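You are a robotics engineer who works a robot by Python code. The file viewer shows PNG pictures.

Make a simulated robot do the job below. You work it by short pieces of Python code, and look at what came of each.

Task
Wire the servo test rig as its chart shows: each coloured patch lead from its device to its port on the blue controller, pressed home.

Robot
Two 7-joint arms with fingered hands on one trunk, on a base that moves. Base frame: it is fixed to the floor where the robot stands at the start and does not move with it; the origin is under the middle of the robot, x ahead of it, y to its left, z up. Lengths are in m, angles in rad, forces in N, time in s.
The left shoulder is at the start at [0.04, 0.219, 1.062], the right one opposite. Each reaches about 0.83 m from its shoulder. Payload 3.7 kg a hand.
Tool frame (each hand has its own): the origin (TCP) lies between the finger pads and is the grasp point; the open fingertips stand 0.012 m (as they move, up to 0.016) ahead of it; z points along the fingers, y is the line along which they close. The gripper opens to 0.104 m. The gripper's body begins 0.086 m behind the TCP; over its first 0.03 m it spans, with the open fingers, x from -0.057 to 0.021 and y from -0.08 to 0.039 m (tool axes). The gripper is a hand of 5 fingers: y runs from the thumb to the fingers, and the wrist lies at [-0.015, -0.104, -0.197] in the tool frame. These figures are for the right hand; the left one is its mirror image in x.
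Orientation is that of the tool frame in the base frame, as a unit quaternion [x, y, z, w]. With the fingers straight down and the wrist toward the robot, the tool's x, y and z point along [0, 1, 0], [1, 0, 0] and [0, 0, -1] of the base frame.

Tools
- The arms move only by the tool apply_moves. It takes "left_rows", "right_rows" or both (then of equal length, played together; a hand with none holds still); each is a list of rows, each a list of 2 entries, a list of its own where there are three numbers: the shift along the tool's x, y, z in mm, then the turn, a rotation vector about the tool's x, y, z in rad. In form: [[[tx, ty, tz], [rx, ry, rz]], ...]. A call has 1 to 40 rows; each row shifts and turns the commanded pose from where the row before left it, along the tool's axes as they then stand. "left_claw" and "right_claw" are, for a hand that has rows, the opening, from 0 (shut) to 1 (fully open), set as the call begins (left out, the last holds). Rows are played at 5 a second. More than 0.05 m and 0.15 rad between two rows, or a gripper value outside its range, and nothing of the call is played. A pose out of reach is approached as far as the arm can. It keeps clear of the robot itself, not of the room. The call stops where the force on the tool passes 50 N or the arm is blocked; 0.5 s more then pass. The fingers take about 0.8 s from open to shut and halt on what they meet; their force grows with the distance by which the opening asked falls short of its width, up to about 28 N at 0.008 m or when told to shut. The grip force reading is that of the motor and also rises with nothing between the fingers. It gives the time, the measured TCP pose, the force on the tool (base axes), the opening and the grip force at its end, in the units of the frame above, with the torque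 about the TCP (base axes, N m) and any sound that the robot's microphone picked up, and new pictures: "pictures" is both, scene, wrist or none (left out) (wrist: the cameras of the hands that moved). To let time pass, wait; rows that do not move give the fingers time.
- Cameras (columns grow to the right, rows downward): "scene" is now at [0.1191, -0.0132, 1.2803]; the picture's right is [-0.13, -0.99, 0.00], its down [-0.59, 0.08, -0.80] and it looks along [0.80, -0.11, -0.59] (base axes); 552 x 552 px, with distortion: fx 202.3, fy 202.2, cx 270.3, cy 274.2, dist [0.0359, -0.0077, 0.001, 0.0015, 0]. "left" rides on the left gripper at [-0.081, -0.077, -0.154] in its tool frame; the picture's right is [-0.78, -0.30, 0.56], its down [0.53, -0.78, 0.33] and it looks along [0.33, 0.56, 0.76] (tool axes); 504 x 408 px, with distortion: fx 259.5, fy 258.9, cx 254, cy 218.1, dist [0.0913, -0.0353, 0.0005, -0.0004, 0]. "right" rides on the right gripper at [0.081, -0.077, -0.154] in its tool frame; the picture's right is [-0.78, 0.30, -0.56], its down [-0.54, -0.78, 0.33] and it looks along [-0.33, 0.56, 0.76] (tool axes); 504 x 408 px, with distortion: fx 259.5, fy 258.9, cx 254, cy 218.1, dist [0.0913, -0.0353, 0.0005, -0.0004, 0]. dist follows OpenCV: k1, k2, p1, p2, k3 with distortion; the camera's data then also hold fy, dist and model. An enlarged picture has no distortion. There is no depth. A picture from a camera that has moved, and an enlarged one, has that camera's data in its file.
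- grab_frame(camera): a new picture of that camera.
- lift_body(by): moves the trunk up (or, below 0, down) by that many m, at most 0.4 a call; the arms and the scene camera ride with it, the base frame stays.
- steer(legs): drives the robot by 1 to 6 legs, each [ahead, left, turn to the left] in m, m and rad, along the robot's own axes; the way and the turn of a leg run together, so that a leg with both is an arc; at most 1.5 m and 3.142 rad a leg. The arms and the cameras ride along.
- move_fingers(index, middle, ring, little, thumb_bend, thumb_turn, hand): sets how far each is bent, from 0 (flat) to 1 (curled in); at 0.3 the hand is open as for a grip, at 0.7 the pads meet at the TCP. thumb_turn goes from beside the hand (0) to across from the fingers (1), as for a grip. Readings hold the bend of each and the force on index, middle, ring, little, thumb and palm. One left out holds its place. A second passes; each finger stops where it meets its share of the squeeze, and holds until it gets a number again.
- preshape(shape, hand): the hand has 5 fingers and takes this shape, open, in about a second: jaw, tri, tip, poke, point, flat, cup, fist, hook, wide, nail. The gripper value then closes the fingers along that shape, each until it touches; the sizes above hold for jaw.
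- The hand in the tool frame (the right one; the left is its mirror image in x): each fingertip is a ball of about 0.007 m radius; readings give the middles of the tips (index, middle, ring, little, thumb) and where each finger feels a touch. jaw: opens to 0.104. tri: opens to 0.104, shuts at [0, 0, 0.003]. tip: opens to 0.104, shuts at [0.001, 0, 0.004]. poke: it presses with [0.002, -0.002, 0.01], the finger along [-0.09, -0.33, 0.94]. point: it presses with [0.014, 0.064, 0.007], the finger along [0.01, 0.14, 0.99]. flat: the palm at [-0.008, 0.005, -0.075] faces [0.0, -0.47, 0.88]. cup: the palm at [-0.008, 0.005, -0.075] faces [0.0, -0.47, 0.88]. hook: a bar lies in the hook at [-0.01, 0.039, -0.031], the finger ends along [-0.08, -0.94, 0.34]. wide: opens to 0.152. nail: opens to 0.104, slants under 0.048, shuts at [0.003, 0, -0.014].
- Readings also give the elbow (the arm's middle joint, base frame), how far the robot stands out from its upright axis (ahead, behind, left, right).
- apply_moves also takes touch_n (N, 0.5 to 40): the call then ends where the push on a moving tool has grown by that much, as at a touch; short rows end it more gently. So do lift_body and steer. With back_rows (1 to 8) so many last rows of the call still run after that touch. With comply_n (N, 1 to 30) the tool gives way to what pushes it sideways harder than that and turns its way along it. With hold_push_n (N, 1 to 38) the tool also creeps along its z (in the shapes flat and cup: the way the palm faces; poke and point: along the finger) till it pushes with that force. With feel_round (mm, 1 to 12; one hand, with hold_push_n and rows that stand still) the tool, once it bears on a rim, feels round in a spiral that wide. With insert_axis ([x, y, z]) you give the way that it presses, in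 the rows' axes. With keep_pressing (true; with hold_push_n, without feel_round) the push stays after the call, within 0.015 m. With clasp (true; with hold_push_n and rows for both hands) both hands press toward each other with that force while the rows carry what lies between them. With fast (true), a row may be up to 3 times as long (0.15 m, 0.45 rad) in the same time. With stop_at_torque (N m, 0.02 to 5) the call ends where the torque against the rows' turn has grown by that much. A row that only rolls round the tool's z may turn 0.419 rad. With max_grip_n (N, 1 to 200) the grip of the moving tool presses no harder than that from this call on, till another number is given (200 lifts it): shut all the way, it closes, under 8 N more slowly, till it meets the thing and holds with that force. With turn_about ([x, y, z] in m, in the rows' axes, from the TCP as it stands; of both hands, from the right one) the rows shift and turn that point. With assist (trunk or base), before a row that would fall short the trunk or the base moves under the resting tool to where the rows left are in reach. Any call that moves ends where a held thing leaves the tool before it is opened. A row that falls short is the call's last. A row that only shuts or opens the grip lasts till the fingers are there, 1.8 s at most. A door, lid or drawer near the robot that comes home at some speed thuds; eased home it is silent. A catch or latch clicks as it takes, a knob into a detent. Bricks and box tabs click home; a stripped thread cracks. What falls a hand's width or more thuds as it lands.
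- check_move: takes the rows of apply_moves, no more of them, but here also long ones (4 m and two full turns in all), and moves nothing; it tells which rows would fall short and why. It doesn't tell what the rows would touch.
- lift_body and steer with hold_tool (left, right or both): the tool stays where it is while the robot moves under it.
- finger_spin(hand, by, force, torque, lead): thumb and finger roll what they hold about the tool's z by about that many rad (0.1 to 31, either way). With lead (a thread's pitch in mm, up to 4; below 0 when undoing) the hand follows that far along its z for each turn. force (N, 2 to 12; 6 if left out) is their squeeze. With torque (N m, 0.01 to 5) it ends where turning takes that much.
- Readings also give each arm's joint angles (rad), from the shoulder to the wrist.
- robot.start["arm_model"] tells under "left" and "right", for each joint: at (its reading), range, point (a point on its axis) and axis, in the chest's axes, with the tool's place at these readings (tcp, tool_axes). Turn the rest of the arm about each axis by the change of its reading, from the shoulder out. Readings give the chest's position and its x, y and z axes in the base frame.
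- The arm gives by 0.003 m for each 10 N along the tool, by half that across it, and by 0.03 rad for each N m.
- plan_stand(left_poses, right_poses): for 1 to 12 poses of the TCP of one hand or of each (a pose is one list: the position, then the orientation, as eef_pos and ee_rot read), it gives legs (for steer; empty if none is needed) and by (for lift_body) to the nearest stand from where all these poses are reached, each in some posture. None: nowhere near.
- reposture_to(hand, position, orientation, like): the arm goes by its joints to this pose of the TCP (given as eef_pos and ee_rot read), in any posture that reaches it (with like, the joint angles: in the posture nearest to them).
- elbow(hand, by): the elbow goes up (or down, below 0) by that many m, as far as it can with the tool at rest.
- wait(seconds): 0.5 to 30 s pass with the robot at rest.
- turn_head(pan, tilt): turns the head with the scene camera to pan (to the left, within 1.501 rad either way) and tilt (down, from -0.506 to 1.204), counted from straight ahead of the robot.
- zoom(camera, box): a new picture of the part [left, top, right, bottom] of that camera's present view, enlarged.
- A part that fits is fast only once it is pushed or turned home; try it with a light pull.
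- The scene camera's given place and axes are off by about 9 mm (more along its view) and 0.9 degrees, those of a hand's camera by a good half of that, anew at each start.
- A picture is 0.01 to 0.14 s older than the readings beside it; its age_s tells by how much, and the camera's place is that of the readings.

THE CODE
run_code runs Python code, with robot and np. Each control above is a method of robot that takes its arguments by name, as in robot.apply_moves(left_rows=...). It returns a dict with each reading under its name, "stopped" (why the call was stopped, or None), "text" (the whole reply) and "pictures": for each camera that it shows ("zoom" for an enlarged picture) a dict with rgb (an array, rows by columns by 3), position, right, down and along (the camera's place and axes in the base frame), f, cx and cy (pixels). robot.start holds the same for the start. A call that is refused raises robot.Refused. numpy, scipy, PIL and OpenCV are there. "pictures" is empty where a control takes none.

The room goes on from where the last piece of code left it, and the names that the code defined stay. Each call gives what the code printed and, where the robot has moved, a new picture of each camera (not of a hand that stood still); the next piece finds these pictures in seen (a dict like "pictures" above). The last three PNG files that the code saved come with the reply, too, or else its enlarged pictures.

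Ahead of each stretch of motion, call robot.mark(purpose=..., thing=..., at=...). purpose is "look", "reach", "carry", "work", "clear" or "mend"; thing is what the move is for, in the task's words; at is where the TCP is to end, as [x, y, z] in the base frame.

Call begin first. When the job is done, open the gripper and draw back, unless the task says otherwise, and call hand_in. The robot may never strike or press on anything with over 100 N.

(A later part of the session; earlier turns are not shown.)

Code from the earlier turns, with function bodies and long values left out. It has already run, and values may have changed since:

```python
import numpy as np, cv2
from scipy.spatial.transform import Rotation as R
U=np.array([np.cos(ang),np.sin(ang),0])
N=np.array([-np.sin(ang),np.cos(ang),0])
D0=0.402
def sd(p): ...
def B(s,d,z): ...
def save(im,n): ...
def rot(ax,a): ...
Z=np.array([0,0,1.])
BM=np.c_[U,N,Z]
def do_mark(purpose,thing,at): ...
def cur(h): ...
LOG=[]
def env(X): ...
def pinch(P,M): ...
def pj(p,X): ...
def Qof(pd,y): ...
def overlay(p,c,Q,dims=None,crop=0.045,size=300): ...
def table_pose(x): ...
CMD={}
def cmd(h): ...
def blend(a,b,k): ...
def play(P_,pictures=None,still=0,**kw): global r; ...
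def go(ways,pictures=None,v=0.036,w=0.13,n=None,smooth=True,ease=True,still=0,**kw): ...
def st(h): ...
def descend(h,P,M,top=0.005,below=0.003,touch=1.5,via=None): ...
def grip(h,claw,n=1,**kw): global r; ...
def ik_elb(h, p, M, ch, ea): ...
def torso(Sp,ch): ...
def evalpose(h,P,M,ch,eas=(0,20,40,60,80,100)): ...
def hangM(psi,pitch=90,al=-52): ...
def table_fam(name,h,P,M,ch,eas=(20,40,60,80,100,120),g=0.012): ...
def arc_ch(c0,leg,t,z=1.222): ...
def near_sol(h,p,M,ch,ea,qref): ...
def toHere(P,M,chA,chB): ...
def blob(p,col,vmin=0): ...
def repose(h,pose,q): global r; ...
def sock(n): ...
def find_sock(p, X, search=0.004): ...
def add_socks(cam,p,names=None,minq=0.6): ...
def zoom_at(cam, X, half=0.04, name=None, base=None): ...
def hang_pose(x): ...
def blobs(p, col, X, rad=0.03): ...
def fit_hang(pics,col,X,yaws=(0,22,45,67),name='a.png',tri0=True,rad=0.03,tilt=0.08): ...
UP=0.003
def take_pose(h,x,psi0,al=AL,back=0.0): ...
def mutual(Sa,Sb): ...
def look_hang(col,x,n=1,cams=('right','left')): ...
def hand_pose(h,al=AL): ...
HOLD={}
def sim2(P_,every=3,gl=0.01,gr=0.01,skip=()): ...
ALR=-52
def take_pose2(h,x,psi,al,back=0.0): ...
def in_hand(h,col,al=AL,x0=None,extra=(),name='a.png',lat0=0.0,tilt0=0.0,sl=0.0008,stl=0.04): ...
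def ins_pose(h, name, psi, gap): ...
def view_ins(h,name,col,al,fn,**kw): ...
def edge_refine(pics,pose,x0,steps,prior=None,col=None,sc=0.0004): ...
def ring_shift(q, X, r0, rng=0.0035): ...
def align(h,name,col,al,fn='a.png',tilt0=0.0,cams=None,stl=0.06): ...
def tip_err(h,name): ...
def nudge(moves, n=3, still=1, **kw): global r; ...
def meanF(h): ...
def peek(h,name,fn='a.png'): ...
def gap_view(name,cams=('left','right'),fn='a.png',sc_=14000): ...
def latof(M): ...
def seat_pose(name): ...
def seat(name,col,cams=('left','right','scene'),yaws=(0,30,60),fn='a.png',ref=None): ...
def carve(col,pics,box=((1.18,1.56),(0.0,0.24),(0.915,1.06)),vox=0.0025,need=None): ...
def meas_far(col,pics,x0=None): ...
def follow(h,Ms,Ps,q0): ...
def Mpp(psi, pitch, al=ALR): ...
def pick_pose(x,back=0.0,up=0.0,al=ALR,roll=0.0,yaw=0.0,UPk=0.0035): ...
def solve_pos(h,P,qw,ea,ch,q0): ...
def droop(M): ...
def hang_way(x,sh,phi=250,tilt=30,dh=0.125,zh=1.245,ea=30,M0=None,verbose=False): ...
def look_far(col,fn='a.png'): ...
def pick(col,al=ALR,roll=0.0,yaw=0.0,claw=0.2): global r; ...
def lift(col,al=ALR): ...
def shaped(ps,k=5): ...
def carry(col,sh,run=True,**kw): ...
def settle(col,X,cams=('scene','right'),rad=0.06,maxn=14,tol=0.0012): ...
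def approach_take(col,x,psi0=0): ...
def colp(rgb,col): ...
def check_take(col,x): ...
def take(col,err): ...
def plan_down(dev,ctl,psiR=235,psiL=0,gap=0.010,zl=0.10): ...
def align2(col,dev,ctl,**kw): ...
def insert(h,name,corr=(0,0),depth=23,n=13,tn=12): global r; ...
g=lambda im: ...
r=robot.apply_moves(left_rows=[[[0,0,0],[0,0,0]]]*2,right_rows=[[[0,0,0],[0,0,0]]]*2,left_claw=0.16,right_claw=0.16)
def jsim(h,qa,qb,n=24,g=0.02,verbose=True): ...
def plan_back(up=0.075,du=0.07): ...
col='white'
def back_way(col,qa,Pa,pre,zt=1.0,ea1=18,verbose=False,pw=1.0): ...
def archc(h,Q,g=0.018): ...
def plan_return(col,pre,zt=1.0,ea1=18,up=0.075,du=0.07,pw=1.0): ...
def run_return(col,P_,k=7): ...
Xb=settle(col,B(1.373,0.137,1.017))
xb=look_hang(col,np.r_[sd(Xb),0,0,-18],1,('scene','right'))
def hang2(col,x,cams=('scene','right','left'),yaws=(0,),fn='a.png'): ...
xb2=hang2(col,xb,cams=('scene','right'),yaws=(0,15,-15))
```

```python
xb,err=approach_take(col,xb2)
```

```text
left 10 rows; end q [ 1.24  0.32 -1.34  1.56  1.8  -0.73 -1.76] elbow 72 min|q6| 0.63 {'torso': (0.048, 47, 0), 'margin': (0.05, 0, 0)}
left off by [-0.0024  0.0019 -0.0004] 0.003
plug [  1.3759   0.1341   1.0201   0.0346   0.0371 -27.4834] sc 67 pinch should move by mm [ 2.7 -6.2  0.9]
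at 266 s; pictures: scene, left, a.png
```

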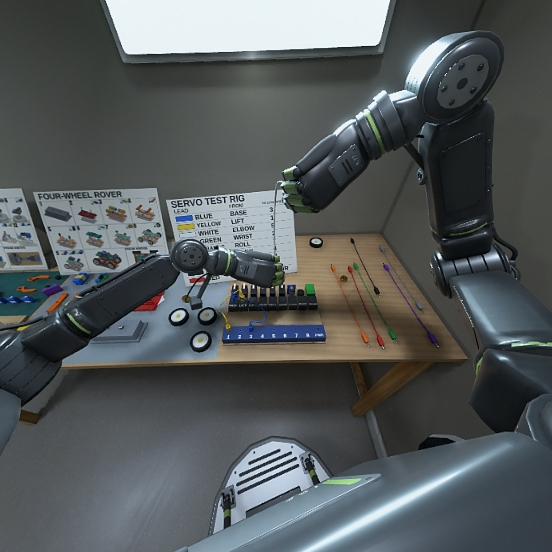

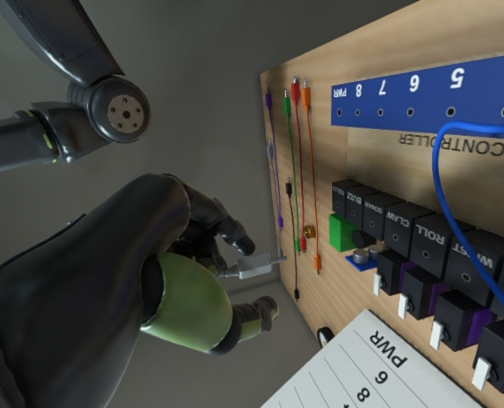

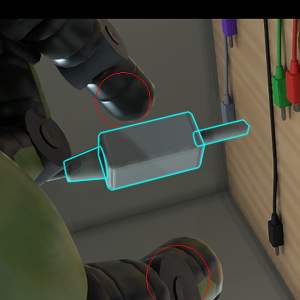

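```python
def hang_l(col,x,cams=('left','right')):
    Xb=B(*x[:3]);pics=[zoom_at(c,Xb,0.035) for c in cams]
    pr=lambda y:0.5*(((y[0]-x[0])/0.004)**2+((y[1]-x[1])/0.004)**2+((y[2]-x[2])/0.003)**2+((y[3]-x[3])/0.04)**2+((y[4]-x[4])/0.04)**2+((y[5]-x[5])/4)**2)
    y,sc=edge_refine(pics,hang_pose,x,[.004,.004,.002,.04,.04,3],pr,col,0.0014);y,sc=edge_refine(pics,hang_pose,y,[.002,.002,.002,.04,.04,3],pr,col,0.0008);y,sc=edge_refine(pics,hang_pose,y,[.001,.001,.001,.03,.03,3],pr,col)
    p,M=cur('left');c,Q=hang_pose(y);err=BM.T@(c-Q[:,0]*UP-(p+M@[0,0,0.003]))*1000;print('plug',np.round(y,4),'sc %.0f'%sc,'err',np.round(err,1))
    return y,err,np.hstack([overlay(q,c,Q,crop=0.036,size=200) for q in pics])
o=[hang_l(col,xb) for i in range(4)]
save(np.vstack([np.hstack([o[0][2],o[1][2]]),np.hstack([o[2][2],o[3][2]])]),'a.png')
```

```text
plug [  1.3781   0.1357   1.0195   0.0465   0.0368 -27.3581] sc 59 err [ 4.8 -4.6  0.3]
plug [  1.3781   0.1357   1.0194   0.046    0.0365 -27.2761] sc 58 err [ 4.9 -4.6  0.2]
plug [  1.3782   0.1357   1.0193   0.0462   0.0363 -27.3158] sc 58 err [ 4.9 -4.5  0.1]
plug [  1.3781   0.1357   1.0194   0.0462   0.0375 -27.3409] sc 59 err [ 4.8 -4.6  0.2]
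at 266 s; pictures: a.png
```

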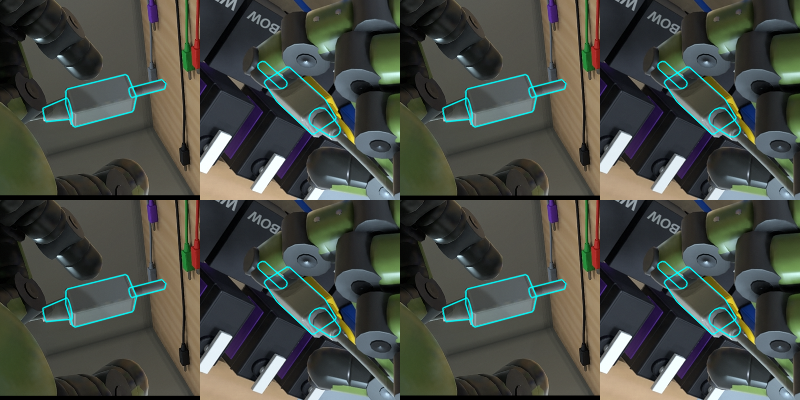

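```python
take(col,[5.0,-6.5,0.3])
HOLD['right']=in_hand('right',col,ALR,x0=np.array([0.005,0.0,0.0034,0,0,-0.05]),lat0=0.0034,name='b.png')
```

```text
t 269.5 left pinch [1.3755 0.1354 1.0213] F [-0.5 -0.4  1.8] ff [22.8, 0.1, 0.0, 0.0, 22.8, 0.1] open 0.0047 grip 24.6 {'left_mean force': [0.07, -0.04, -0.09], 'left_touch': [[-0.0004, 0.0065, 0.0033], None, None, None, [-0.0003, -0.0041, 0.003]]}
in hand left mm [1.  1.  0.6] deg [ 1.9  0.8 -5.4] score 14 tip [1.3752 0.137  0.9947]
in hand right mm [4.9 0.7 3.2] deg [ 1.  -0.8 -1.5] score 6 tip [1.405  0.1412 1.2185]
at 270 s; pictures: scene, left, a.png, b.png
```

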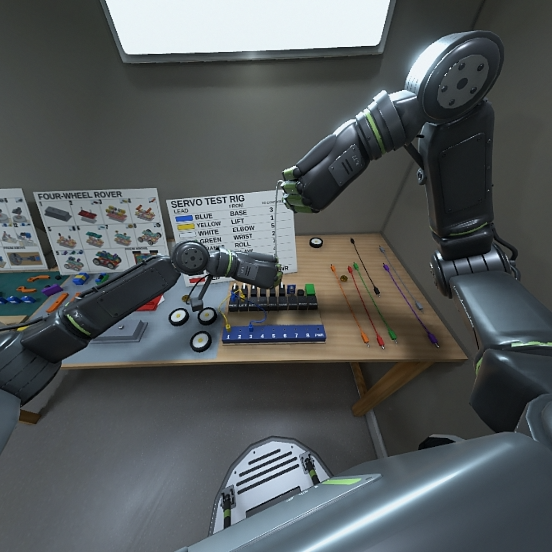

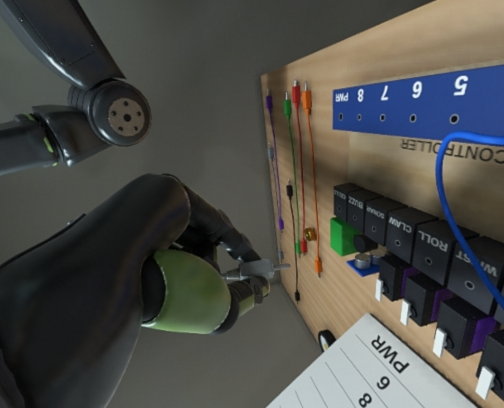

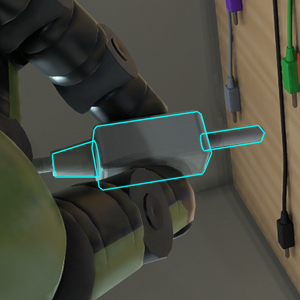

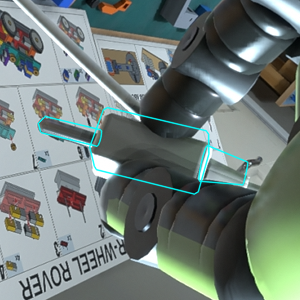

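```python
for pl in(0,-15):
    P_=plan_down('dev2','ctl4',psiR=235,psiL=pl)
```

```text
left 17 rows; end q [ 0.81  0.4  -1.4   2.02  0.32 -0.76 -0.38] elbow 60 min|q6| 0.59 {'ctl': (0.0284, 0, 17)}
right 17 rows; end q [ 0.56  0.5  -0.45  1.54  1.59 -1.3  -2.17] elbow 39 min|q6| 1.30 {'err': (-0.0025, 0, 0), 'servo': (0.0197, 0, 17), 'dev': (0.0327, 0, 17)}
between arms (0.04, 54, 38, 17)
span [0.22, 0.21, 0.18, 0.16, 0.15, 0.15, 0.14, 0.13, 0.12] every row is in reach
left 17 rows; end q [ 0.96  0.47 -1.47  1.94  0.83 -0.51 -0.82] elbow 71 min|q6| 0.51 {'ctl': (0.0284, 0, 17)}
right 17 rows; end q [ 0.56  0.5  -0.45  1.54  1.59 -1.3  -2.17] elbow 39 min|q6| 1.30 {'err': (-0.0025, 0, 0), 'servo': (0.0197, 0, 17), 'dev': (0.0327, 0, 17)}
between arms (0.042, 36, 22, 16)
span [0.22, 0.21, 0.18, 0.16, 0.16, 0.16, 0.14, 0.13, 0.12] every row is in reach
at 270 s; pictures: scene
```

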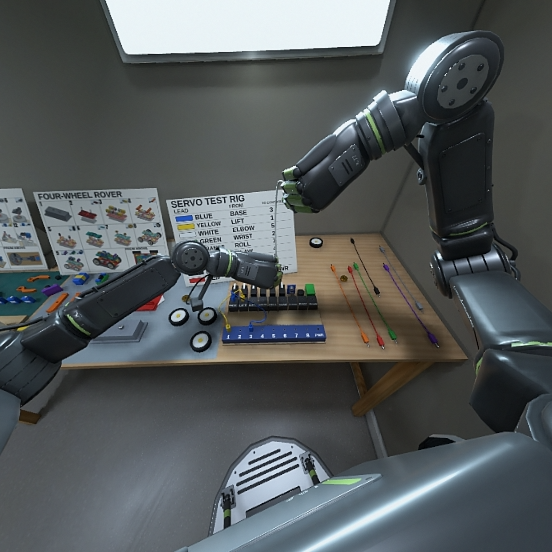

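```python
DONE=['dev0','ctl2','dev1','ctl0']
env0=env
def env(X):
    E=env0(X);Y=np.c_[X@U,X@N-D0,X[:,2]];o=[]
    for n in DONE:
        c=sd(sock(n));rr=np.hypot(Y[:,0]-c[0],Y[:,1]-c[1])
        a=np.hypot(np.maximum(rr-0.007,0),np.maximum(Y[:,2]-0.904,0));b=np.hypot(np.maximum(rr-0.004,0),np.maximum(Y[:,2]-0.914,0));o.append(np.minimum(a,b))
    E['plugs']=np.min(o,0);return E
P_=plan_down('dev2','ctl4',psiR=235,psiL=0,gap=0.008)
do_mark('carry',col+' lead',P_['right'][-1][0]);play(P_,still=1);st('left');st('right')
align2(col,'dev2','ctl4')
```

```text
left 17 rows; end q [ 0.81  0.4  -1.4   2.02  0.31 -0.75 -0.38] elbow 60 min|q6| 0.59 {'plugs': (0.0303, 3, 17), 'ctl': (0.0264, 0, 17)}
right 17 rows; end q [ 0.55  0.5  -0.45  1.53  1.59 -1.3  -2.18] elbow 39 min|q6| 1.30 {'err': (-0.0025, 0, 0), 'servo': (0.0179, 0, 17), 'plugs': (0.0226, 12, 17), 'dev': (0.0307, 0, 17)}
between arms (0.04, 54, 38, 17)
span [0.22, 0.21, 0.18, 0.16, 0.15, 0.15, 0.14, 0.13, 0.12] every row is in reach
left off by [ 0.0019 -0.0016  0.0015] 0.009
right off by [ 0.0027  0.0004 -0.0001] 0.002
t 273.9 left pinch [1.3688 0.0516 0.9161] F [-0.4 -0.7 -0.2] ff [22.7, 0.1, 0.0, 0.1, 22.7, 0.0] open 0.0047 grip 24.3 {'left_touch': [[-0.0007, 0.007, 0.0045], None, None, None, [0.0002, -0.0042, 0.0032]]}
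t 273.9 right pinch [1.3102 0.1602 0.9182] F [-0.  -0.6 -0.3] ff [9.6, 0.0, 0.0, 0.0, 9.6, 0.0] open 0.0078 grip 10.6 {'right_touch': [[0.0017, 0.0047, 0.0046], None, None, None, [0.0014, -0.0057, 0.0035]]}
left ctl4 [('left', [-0.6, 0.7], 1.37), ('right', [-0.7, -1.2], 1.17)] hand mm [ 1.8 -0.2  2.9] deg [-5.6  1.2 -4.5] sc 56 | tip-socket mm [ 1.2 -4.1  8.6] axis [ 0.016 -0.004]
right dev2 [('right', [-0.3, -0.3], 1.35), ('left', [2.5, 1.8], 0.16)] hand mm [ 3.7 -0.1  4.8] deg [ 1.2  2.3 -1.1] sc 49 | tip-socket mm [2.9 1.  9. ] axis [ 0.041 -0.036]
at 274 s; pictures: scene, right, left, a.png
```

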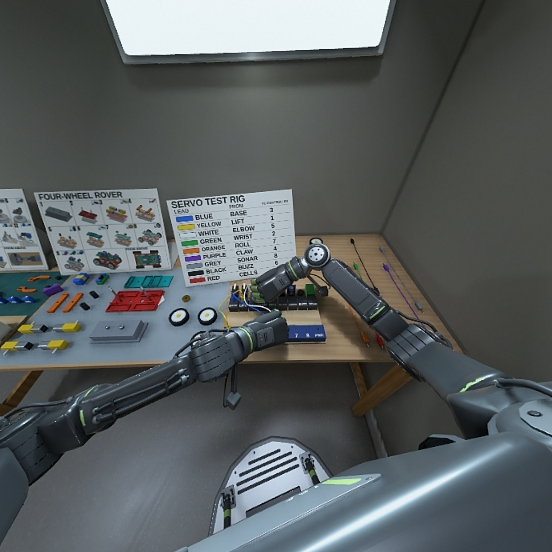

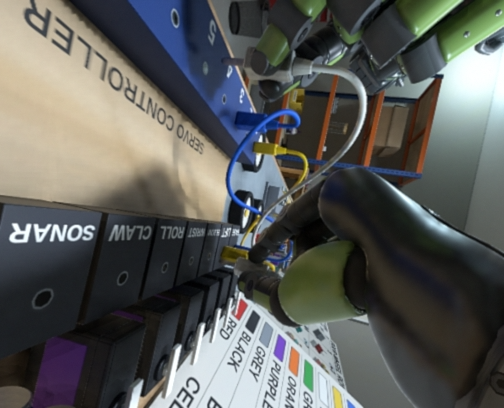

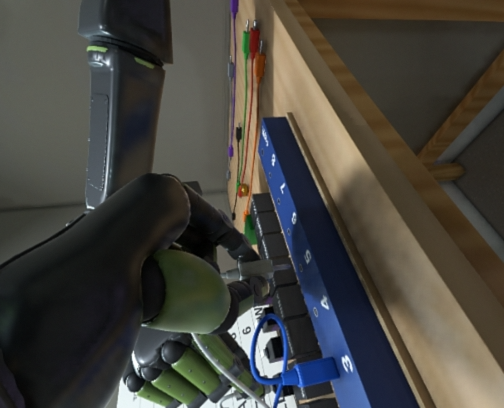

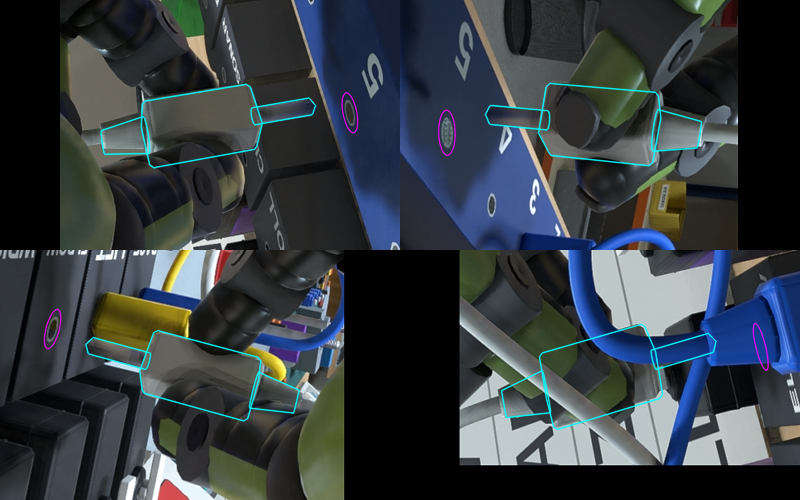

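```python
a=align('right','dev2',col,ALR,None,cams=('right','scene'))
q=zoom_at('scene',sock('dev2')+0.02*Z+0.02*U-0.03*N,0.08)
save(np.vstack([a,cv2.resize(q['rgb'],(800,800))[100:700]]),'a.png')
```

```text
right dev2 [('right', [-0.3, -0.3], 1.35), ('scene', [0.0, 0.0], 0.32)] hand mm [3.8 0.  5.1] deg [ 1.9  2.6 -1.3] sc 40 | tip-socket mm [2.7 1.1 8.9] axis [ 0.046 -0.037]
at 274 s; pictures: a.png
```

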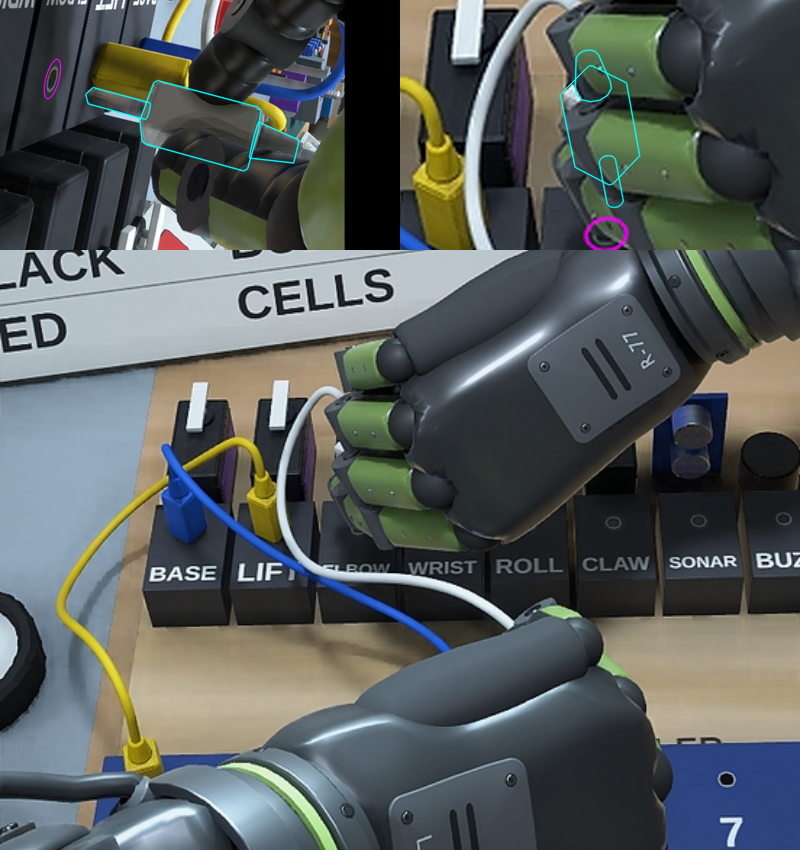

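```python
c,Q=HOLD['right'];Q0=hand_pose('right',ALR)[1];rayt=(c-np.array([0.081,-0.077,-0.154]));rayt/=np.linalg.norm(rayt);HOLD['right']=(c-0.0009*rayt,Q)
def correct(tg,gap=0.003,v=0.006):
    # relative move: from the commanded pose by the measured error
    w={}
    for h,(name,psi) in tg.items():
        p,M=cur(h);pt,Mt=ins_pose(h,name,psi,gap);c_=cmd(h);w[h]=[(c_[0]+(pt-p)+0.3*(p-c_[0]),Mt@M.T@c_[1])]
    go(w,v=v,still=1)
correct({'left':('ctl4',0),'right':('dev2',235)})
align2(col,'dev2','ctl4')
```

```text
left off by [0.0021 0.0002 0.0013] 0.007
left ctl4 [('left', [-1.5, -0.4], 1.38), ('right', [-1.1, 0.2], 1.02)] hand mm [1.5 0.5 3. ] deg [-3.1  1.8 -5.2] sc 60 | tip-socket mm [1.8 1.1 4. ] axis [-0.011  0.013]
right dev2 [('right', [-0.7, 0.2], 1.23), ('left', [-1.7, -0.7], 1.02)] hand mm [ 4.1 -0.4  5.7] deg [ 2.6  3.3 -2.1] sc 51 | tip-socket mm [0.1 0.9 2.9] axis [0.02  0.003]
at 276 s; pictures: scene, right, left, a.png
```

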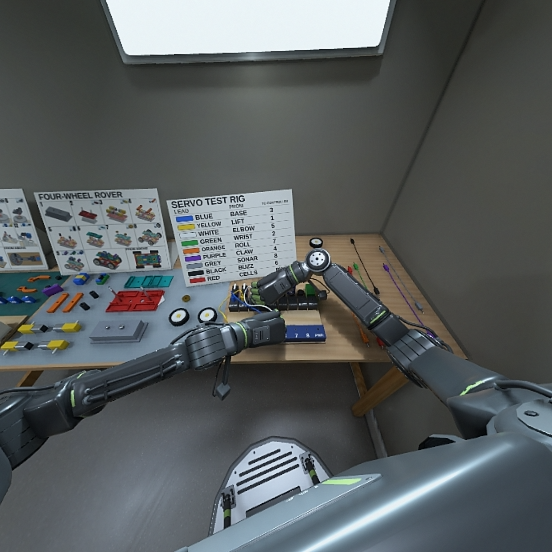

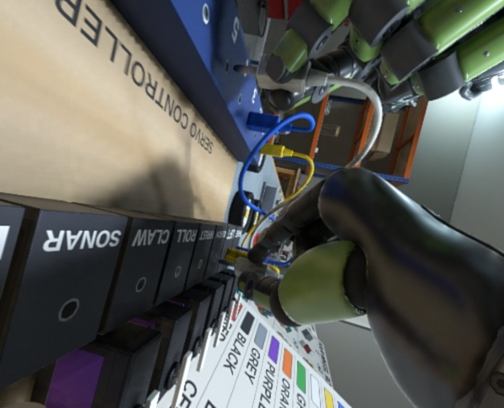

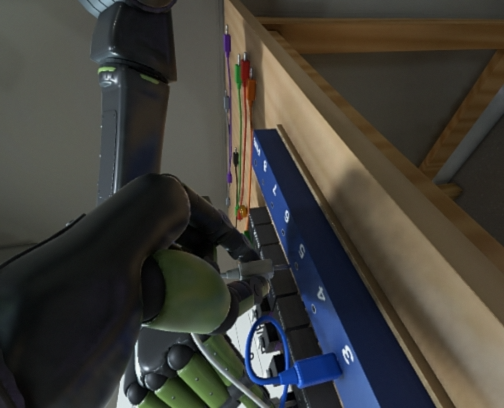

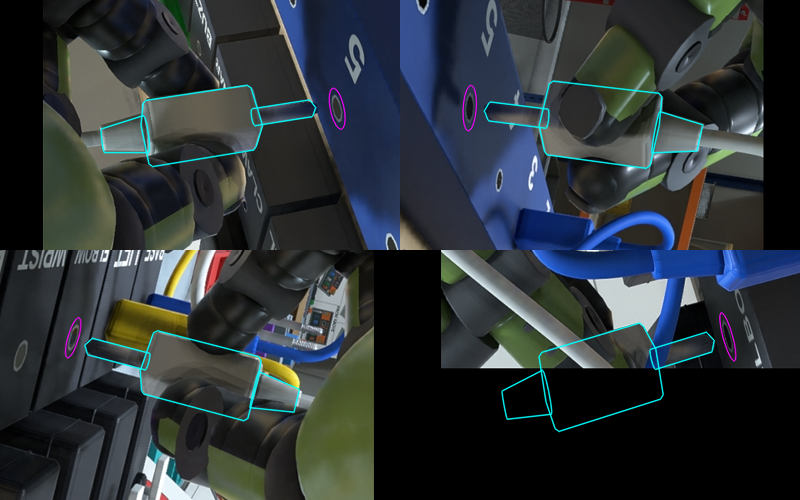

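```python
nudge({'left':[-1.7,-1.0,-2.5],'right':[0,-0.9,-1.5]},n=2)
align2(col,'dev2','ctl4')
a=peek('right','dev2',None);b=peek('left','ctl4',None)
save(np.hstack([a,b]),'b.png')
```

```text
left ctl4 [('left', [-0.3, 0.2], 1.24), ('right', [-1.5, 0.6], 0.71)] hand mm [ 1.9 -0.8  1.9] deg [-2.9  2.6 -4.2] sc 61 | tip-socket mm [0.1 0.9 1.4] axis [0.008 0.026]
right dev2 [('right', [-1.0, 0.8], 1.17), ('left', [-0.3, -0.2], 0.88)] hand mm [ 5.1 -0.1  4.4] deg [ 3.2  3.4 -1.8] sc 53 | tip-socket mm [ 0.3 -0.5  1.8] axis [ 0.018 -0.002]
at 276 s; pictures: scene, a.png, b.png
```

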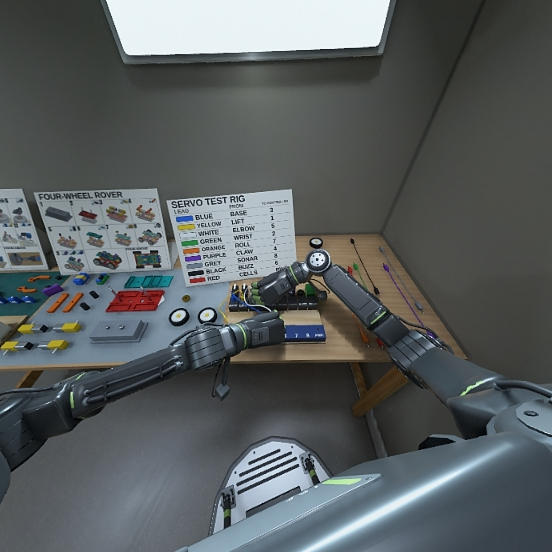

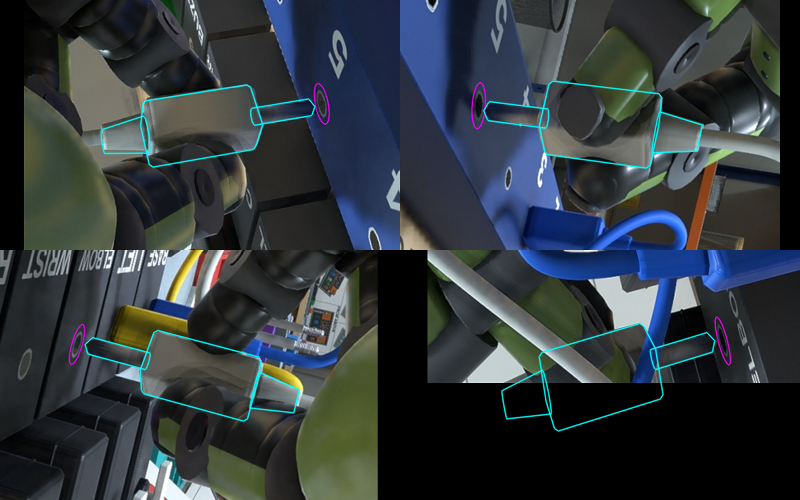

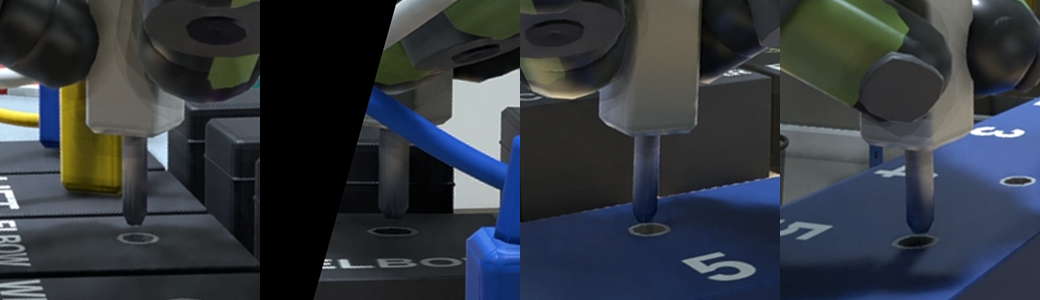

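```python
def start_in(corr,depth=9.5,tn=4):
    global r
    a={}
    for h,cv in corr.items():
        M=cur(h)[1];T=lambda v:[[float(x) for x in M.T@BM@np.array(v,float)],[0,0,0]];a[h+'_rows']=[T([cv[0],cv[1],-0.7])]+[T([0,0,-(depth-0.7)/4])]*4;CMD.pop(h,None)
    do_mark('work',col+' lead',cur('right')[0]-0.016*Z)
    r=robot.apply_moves(**a,touch_n=tn);LOG.append(r);print('stopped',r['stopped'] and r['stopped'][:40],r.get('heard'))
    for h in corr: st(h)
def press(h,depth,tn,firm=False,n=None):
    global r
    M=cur(h)[1];n=n or int(np.ceil(depth/2.4));T=lambda v:[[float(x) for x in M.T@BM@np.array(v,float)],[0,0,0]];CMD.pop(h,None)
    kw={h+'_claw':0.0,'max_grip_n':26} if firm else {}
    do_mark('work',col+' lead',cur(h)[0]-0.007*Z)
    r=robot.apply_moves(**{h+'_rows':[T([0,0,0])]*(2 if firm else 0)+[T([0,0,-depth/n])]*n},touch_n=tn,**kw);LOG.append(r)
    print('stopped',r['stopped'] and r['stopped'][:40],'heard',r.get('heard'));st(h)
start_in({'left':(0.1,-0.6),'right':(-0.3,0.4)})
if not r['stopped']:
    press('right',22,19,firm=True)
a=peek('right','dev2',None);b=peek('left','ctl4',None)
save(np.hstack([a,b]),'b.png')
```

```text
stopped stopped in row 5 (left hand): the force  None
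t 278.2 left pinch [1.3696 0.056  0.8999] F [ 0.3 -0.7 -1.7] ff [22.9, 0.0, 0.0, 0.0, 22.6, 0.1] open 0.0047 grip 24.1 {'left_touch': [[-0.0007, 0.0067, 0.0029], None, None, None, [-0.0002, -0.0044, 0.0031]]}
t 278.2 right pinch [1.3082 0.1582 0.9035] F [ 0.   0.3 -2. ] ff [17.0, 0.0, 0.0, 0.1, 18.1, 0.0] open 0.0076 grip 19.2 {'right_touch': [[0.001, 0.0047, 0.0035], None, None, None, [0.0021, -0.0065, 0.0028]]}
at 278 s; pictures: scene, right, left, b.png
```

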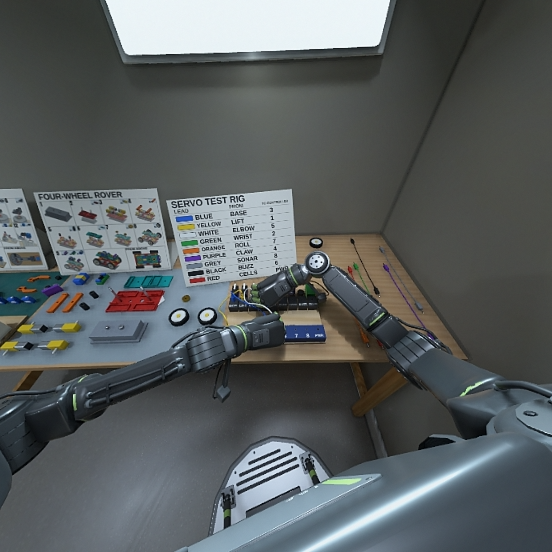

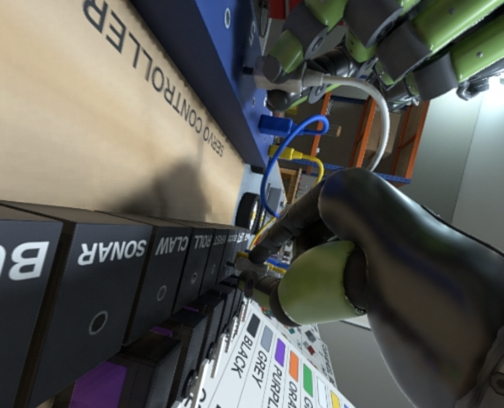

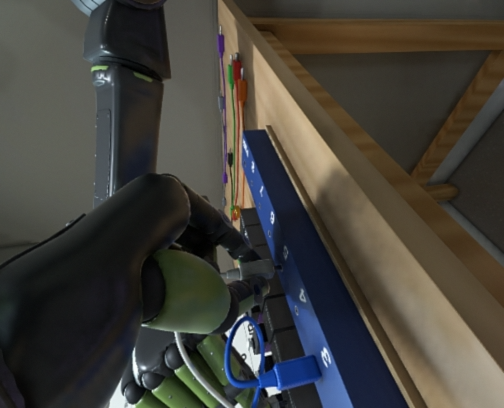

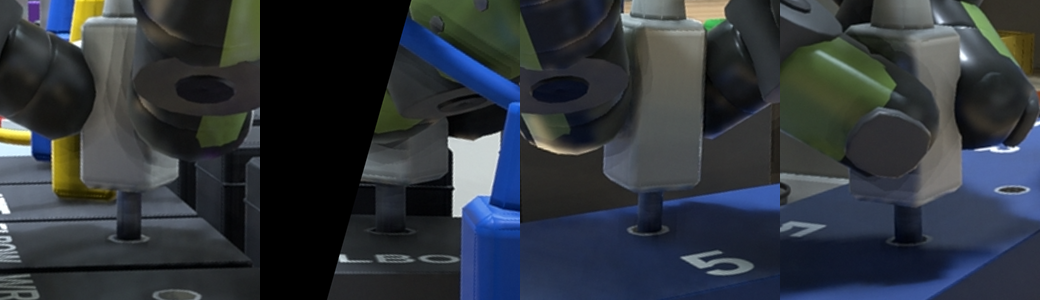

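```python
press('right',22,19,firm=True);sr=r.get('heard')
if sr=='snap': press('left',17,15)
save(np.hstack([gap_view('dev2',fn=None),gap_view('ctl4',fn=None)]),'a.png')
```

```text
stopped stopped in row 12 (right hand): the forc heard None
t 281.3 right pinch [1.3091 0.1573 0.8948] F [1.2 0.3 5.1] ff [25.1, 0.1, 0.1, 0.1, 26.1, 0.0] open 0.0069 grip 25.9 {'right_touch': [[0.0015, 0.0065, 0.0033], None, None, None, [-0.0033, -0.0051, 0.0023]]}
at 281 s; pictures: scene, right, a.png
```

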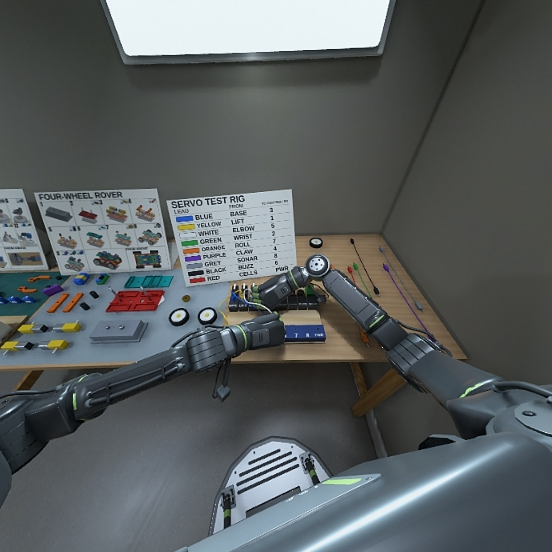

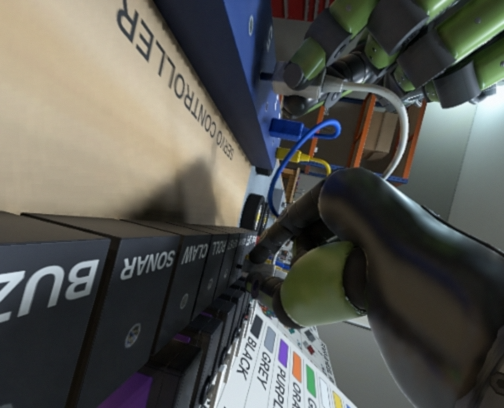

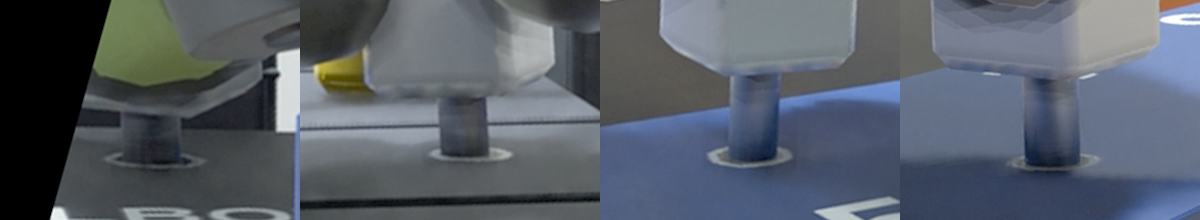

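```python
def regrip(h,name,zp,op=0.135,extra=(0,0),k=0.9):
    global r
    p,M=cur(h);dv=1000*BM.T@(sock(name)*[1,1,0]+Z*zp-(p+M@[0,0,0.003]));dv[:2]=k*dv[:2]+extra;print('shift',np.round(dv,1))
    T=lambda v:[[float(x) for x in M.T@BM@np.array(v,float)],[0,0,0]];CMD.pop(h,None)
    r=robot.apply_moves(**{h+'_rows':[T([0,0,0])]*2+[T(dv/2)]*2,h+'_claw':op});LOG.append(r);st(h)
do_mark('mend',col+' lead',sock('dev2')+0.02*Z)
regrip('right','dev2',0.9005)
a=peek('right','dev2')
```

```text
shift [-4.2  3.2  5.7]
t 283.9 right pinch [1.3027 0.1603 0.8986] F [ 0.4 -0.   0.2] ff [0.1, 0.0, 0.0, 0.0, 0.1, 0.0] open 0.0162 grip 0.1 {}
at 284 s; pictures: scene, right, a.png
```

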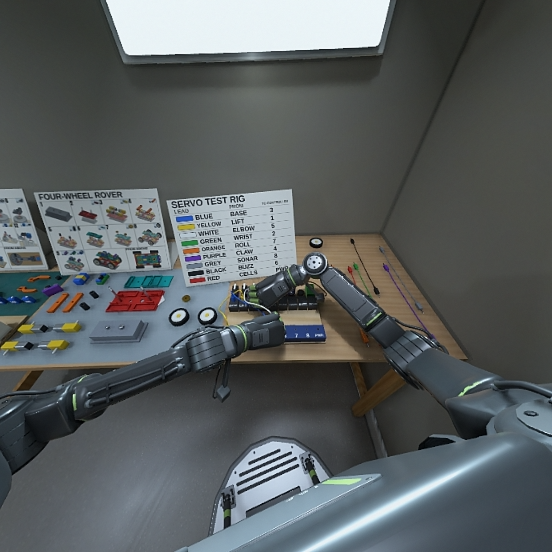

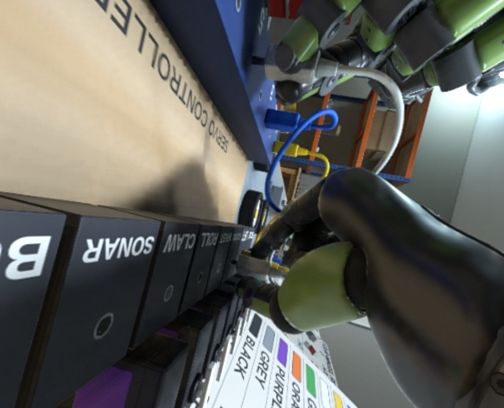

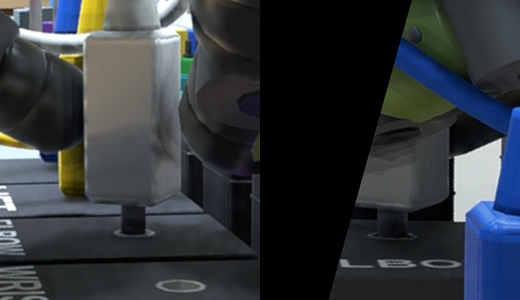

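```python
grip('right',0.0,n=3,max_grip_n=24);st('right')
press('right',17,15);sr=r.get('heard')
if sr=='snap': press('left',18,15)
save(np.hstack([gap_view('dev2',fn=None),gap_view('ctl4',fn=None)]),'a.png')
```

```text
t 285.6 right pinch [1.3027 0.1602 0.8987] F [1.4 1.4 1.2] ff [21.2, 0.0, 0.0, 0.0, 23.0, 0.0] open 0.0059 grip 24.6 {'right_mean force': [0.55, 0.27, 0.06], 'right_touch': [[0.0007, 0.0057, 0.004], None, None, None, [0.0005, -0.0052, 0.0037]]}
stopped stopped in row 7 (right hand): the force heard None
t 287.6 right pinch [1.3017 0.1603 0.8963] F [1.9 0.8 2.7] ff [21.8, 0.1, 0.0, 0.1, 23.6, 0.1] open 0.0065 grip 24.4 {'right_touch': [[0.0007, 0.0054, 0.0043], None, None, None, [-0.0005, -0.0048, 0.0019]]}
at 288 s; pictures: scene, right, a.png
```

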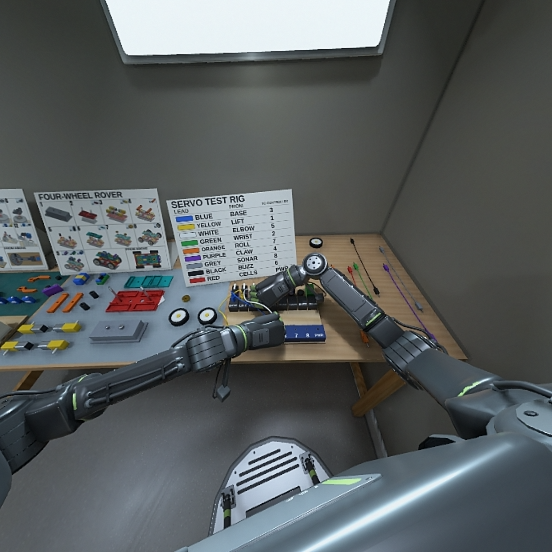

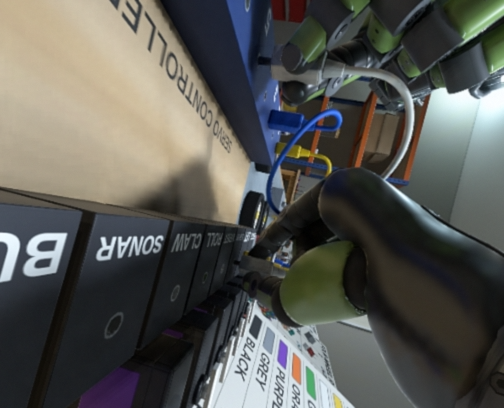

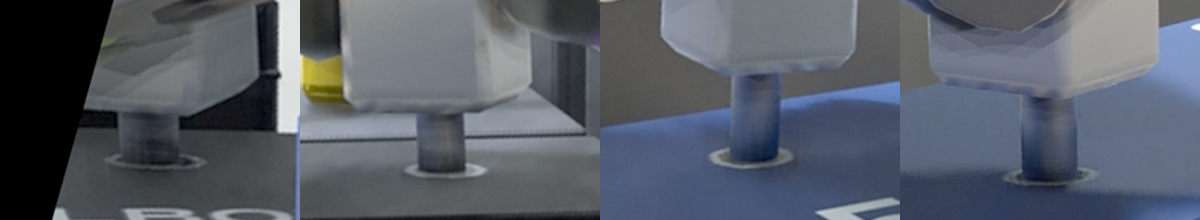

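```python
nudge({'right':[4.0,0.6,-7]},n=4,still=3)
print(np.round(meanF('right'),1),r.get('heard'),np.round(BM.T@r['right_torque'],2));st('right')
gap_view('dev2');
```

```text
[-1.5 -1.  11.5] None [-0.04  0.1   0.02]
t 289.1 right pinch [1.3037 0.1604 0.8931] F [-1.6 -0.7 10.7] ff [23.3, 0.1, 0.0, 0.0, 22.2, 0.0] open 0.0064 grip 24.0 {'right_mean force': [-1.79, 0.11, 11.49], 'right_touch': [[0.0009, 0.0063, 0.0036], None, None, None, [-0.0029, -0.0047, 0.0014]]}
at 289 s; pictures: scene, a.png
```

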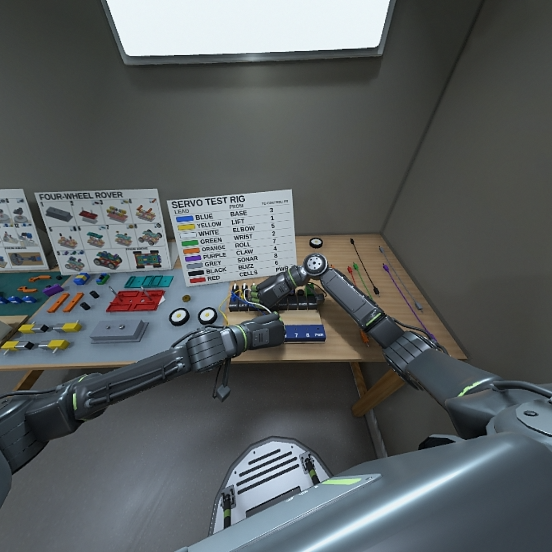

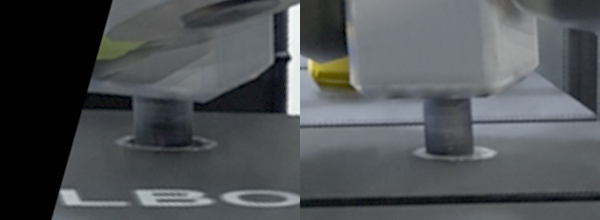

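```python
for x in LOG[-6:]:
    M=R.from_quat(x['right_ee_rot']).as_matrix();p=np.array(x['right_eef_pos']);ft=np.array(x['right_fingertips'])
    print(x['time'],'idx',np.round(sd(p+M@ft[0]),4),'thumb',np.round(sd(p+M@ft[4]),4),ft[0],ft[4],'F',np.round(BM.T@x['right_contact_force'],1),'tilt',np.round(BM.T@M@[0.788,0,0.616],3))
peek('right','dev2');
```

```text
278.2 idx [1.3035 0.1504 0.903 ] thumb [1.3149 0.1654 0.9014] [0.0007 0.009  0.0031] [ 0.0024 -0.0098  0.0028] F [ 0.   0.3 -2. ] tilt [-0.048  0.006 -0.999]
281.3 idx [1.3043 0.1486 0.8943] thumb [1.3128 0.1656 0.8989] [0.0011 0.0099 0.0028] [-0.0044 -0.0089  0.0018] F [1.2 0.3 5.1] tilt [-0.06   0.009 -0.998]
283.9 idx [1.2947 0.1494 0.8974] thumb [1.3106 0.1724 0.8982] [0.0008 0.0135 0.0044] [ 0.     -0.0144  0.0031] F [ 0.4 -0.   0.2] tilt [-0.053  0.008 -0.999]
285.6 idx [1.2975 0.1523 0.8963] thumb [1.3081 0.1695 0.8986] [0.0021 0.0094 0.0045] [-0.0005 -0.0107  0.0034] F [1.4 1.4 1.2] tilt [-0.05   0.006 -0.999]
287.6 idx [1.2966 0.1524 0.8939] thumb [1.3062 0.17   0.8985] [0.0021 0.0094 0.0045] [-0.0029 -0.0105  0.0029] F [1.9 0.8 2.7] tilt [-0.055  0.013 -0.999]
289.1 idx [1.2991 0.1525 0.891 ] thumb [1.308  0.1684 0.8957] [0.0021 0.0091 0.0039] [-0.0027 -0.009   0.002 ] F [-1.6 -0.7 10.7] tilt [-0.059  0.013 -0.998]
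at 289 s; pictures: a.png
```

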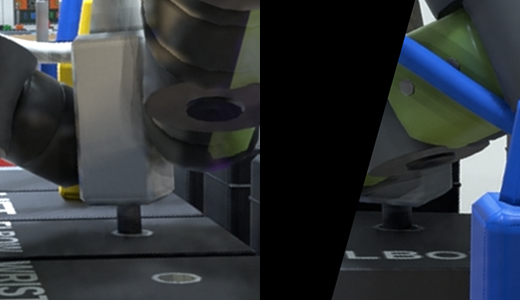

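```python
def to_neck(h,name,zp,tilt=6,op=0.135,run=True):
    global r
    p,M=cur(h);ax=np.cross(M[:,1],Z);ax/=np.linalg.norm(ax);M2=rot(ax,np.radians(tilt))@M
    tgt=pinch(sock(name)*[1,1,0]+Z*zp,M2);mid=blend((p,M),tgt,0.5)
    ps=[(p,M),(p+0.003*Z,M),(p+0.004*Z,M),blend((p+0.004*Z,M),tgt,0.35),blend((p+0.004*Z,M),tgt,0.7),tgt]
    P_={h:ps};sim2(P_,gl=0.015,gr=0.015)
    if run: play(P_,**{h+'_claw':op});st(h)
do_mark('mend',col+' lead',sock('dev2')+0.033*Z)
nudge({'right':[-1,0,5]},n=1,still=0,right_claw=0.135)
to_neck('right','dev2',0.9145)
def tips(h):
    p,M=cur(h);ft=np.array(r[h+'_fingertips']);print('idx',np.round(sd(p+M@ft[0]),4),'thumb',np.round(sd(p+M@ft[4]),4),'torque',np.round(BM.T@r[h+'_torque'],2))
tips('right')
def peek2(h,name,fn='a.png',zc=0.02,cams=None,k_=6000):
    X=sock(name);ims=[]
    for cam in cams or (h,'left' if h=='right' else 'right'):
        q=zoom_at(cam,X+zc*Z,0.04);u=pj(q,(X+zc*Z)[None])[0];k=q['f']/((X-q['position'])@q['along']);sc=k_/k
        dn=pj(q,(X+0.002*Z)[None])[0]-u;a=np.arctan2(dn[0],dn[1]);A=sc*np.array([[np.cos(a),-np.sin(a)],[np.sin(a),np.cos(a)]]);A=np.c_[A,np.array([150,170])-A@u]
        im=cv2.warpAffine(np.ascontiguousarray(q['rgb']),A,(300,340),flags=cv2.INTER_CUBIC);ims.append((255*(im/255.)**0.7).astype(np.uint8))
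    im=np.hstack(ims)
    if fn: save(im,fn)
    return im
peek2('right','dev2');
```

```text
right 5 rows; end q [ 0.54  0.46 -0.41  1.44  1.68 -1.31 -2.28] elbow 37 min|q6| 1.27 {'table': (0.0353, 0, 0), 'ctl': (0.0482, 18, 0), 'dev': (0.005, 0, 0), 'servo': (-0.0017, 2, 0), 'plugs': (0.0134, 12, 3)}
between arms (0.037, 1, 22, 0)
t 292.6 right pinch [1.3043 0.1618 0.9136] F [ 0.6 -0.6  0.3] ff [0.0, 0.0, 0.0, 0.0, 0.1, 0.0] open 0.015 grip 0.0 {}
idx [1.2955 0.1504 0.9151] thumb [1.3122 0.1737 0.9116] torque [-0.01  0.01  0.  ]
at 293 s; pictures: scene, right, a.png
```

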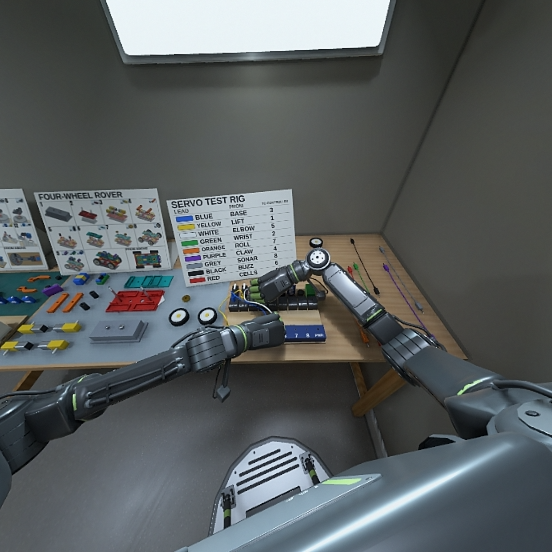

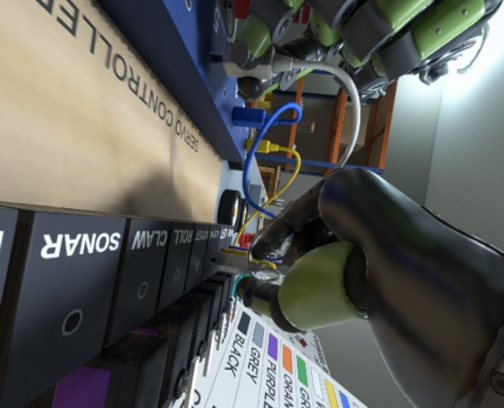

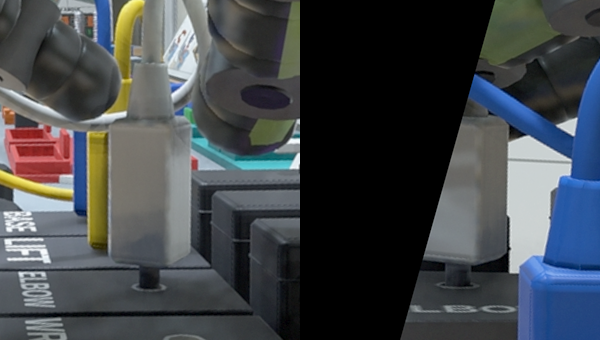

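```python
grip('right',0.0,n=3,max_grip_n=16);st('right');tips('right')
a=peek2('right','dev2',None,cams=('right',))
do_mark('work',col+' lead',cur('right')[0]-0.007*Z)
nudge({'right':[3.0,0.5,-19]},n=8,still=0,touch_n=20)
print(r.get('heard'));st('right');tips('right')
b=peek2('right','dev2',None)
save(np.hstack([a,b]),'a.png')
```

```text
t 294.3 right pinch [1.304  0.1617 0.914 ] F [0.3 1.1 1.4] ff [8.4, 0.1, 0.0, 0.1, 8.2, 0.0] open 0.0039 grip 11.0 {'right_mean force': [0.09, 0.34, 0.34], 'right_touch': [[0.0019, 0.0035, 0.0025], None, None, None, [0.002, -0.0026, 0.0031]]}
idx [1.2993 0.1553 0.9131] thumb [1.3088 0.1675 0.9131] torque [-0.03  0.02 -0.02]
snap
t 296.3 right pinch [1.3053 0.1599 0.9063] F [-0.7 -0.9 17.9] ff [22.3, 0.0, 0.0, 0.1, 13.4, 0.1] open 0.0049 grip 15.8 {'right_touch': [[0.0015, 0.0057, 0.0048], None, None, None, [-0.0016, -0.0016, 0.0025]], 'heard': 'snap'}
idx [1.2999 0.1526 0.9063] thumb [1.3072 0.1659 0.9092] torque [-0.11  0.1   0.01]
at 296 s; pictures: scene, right, a.png
```

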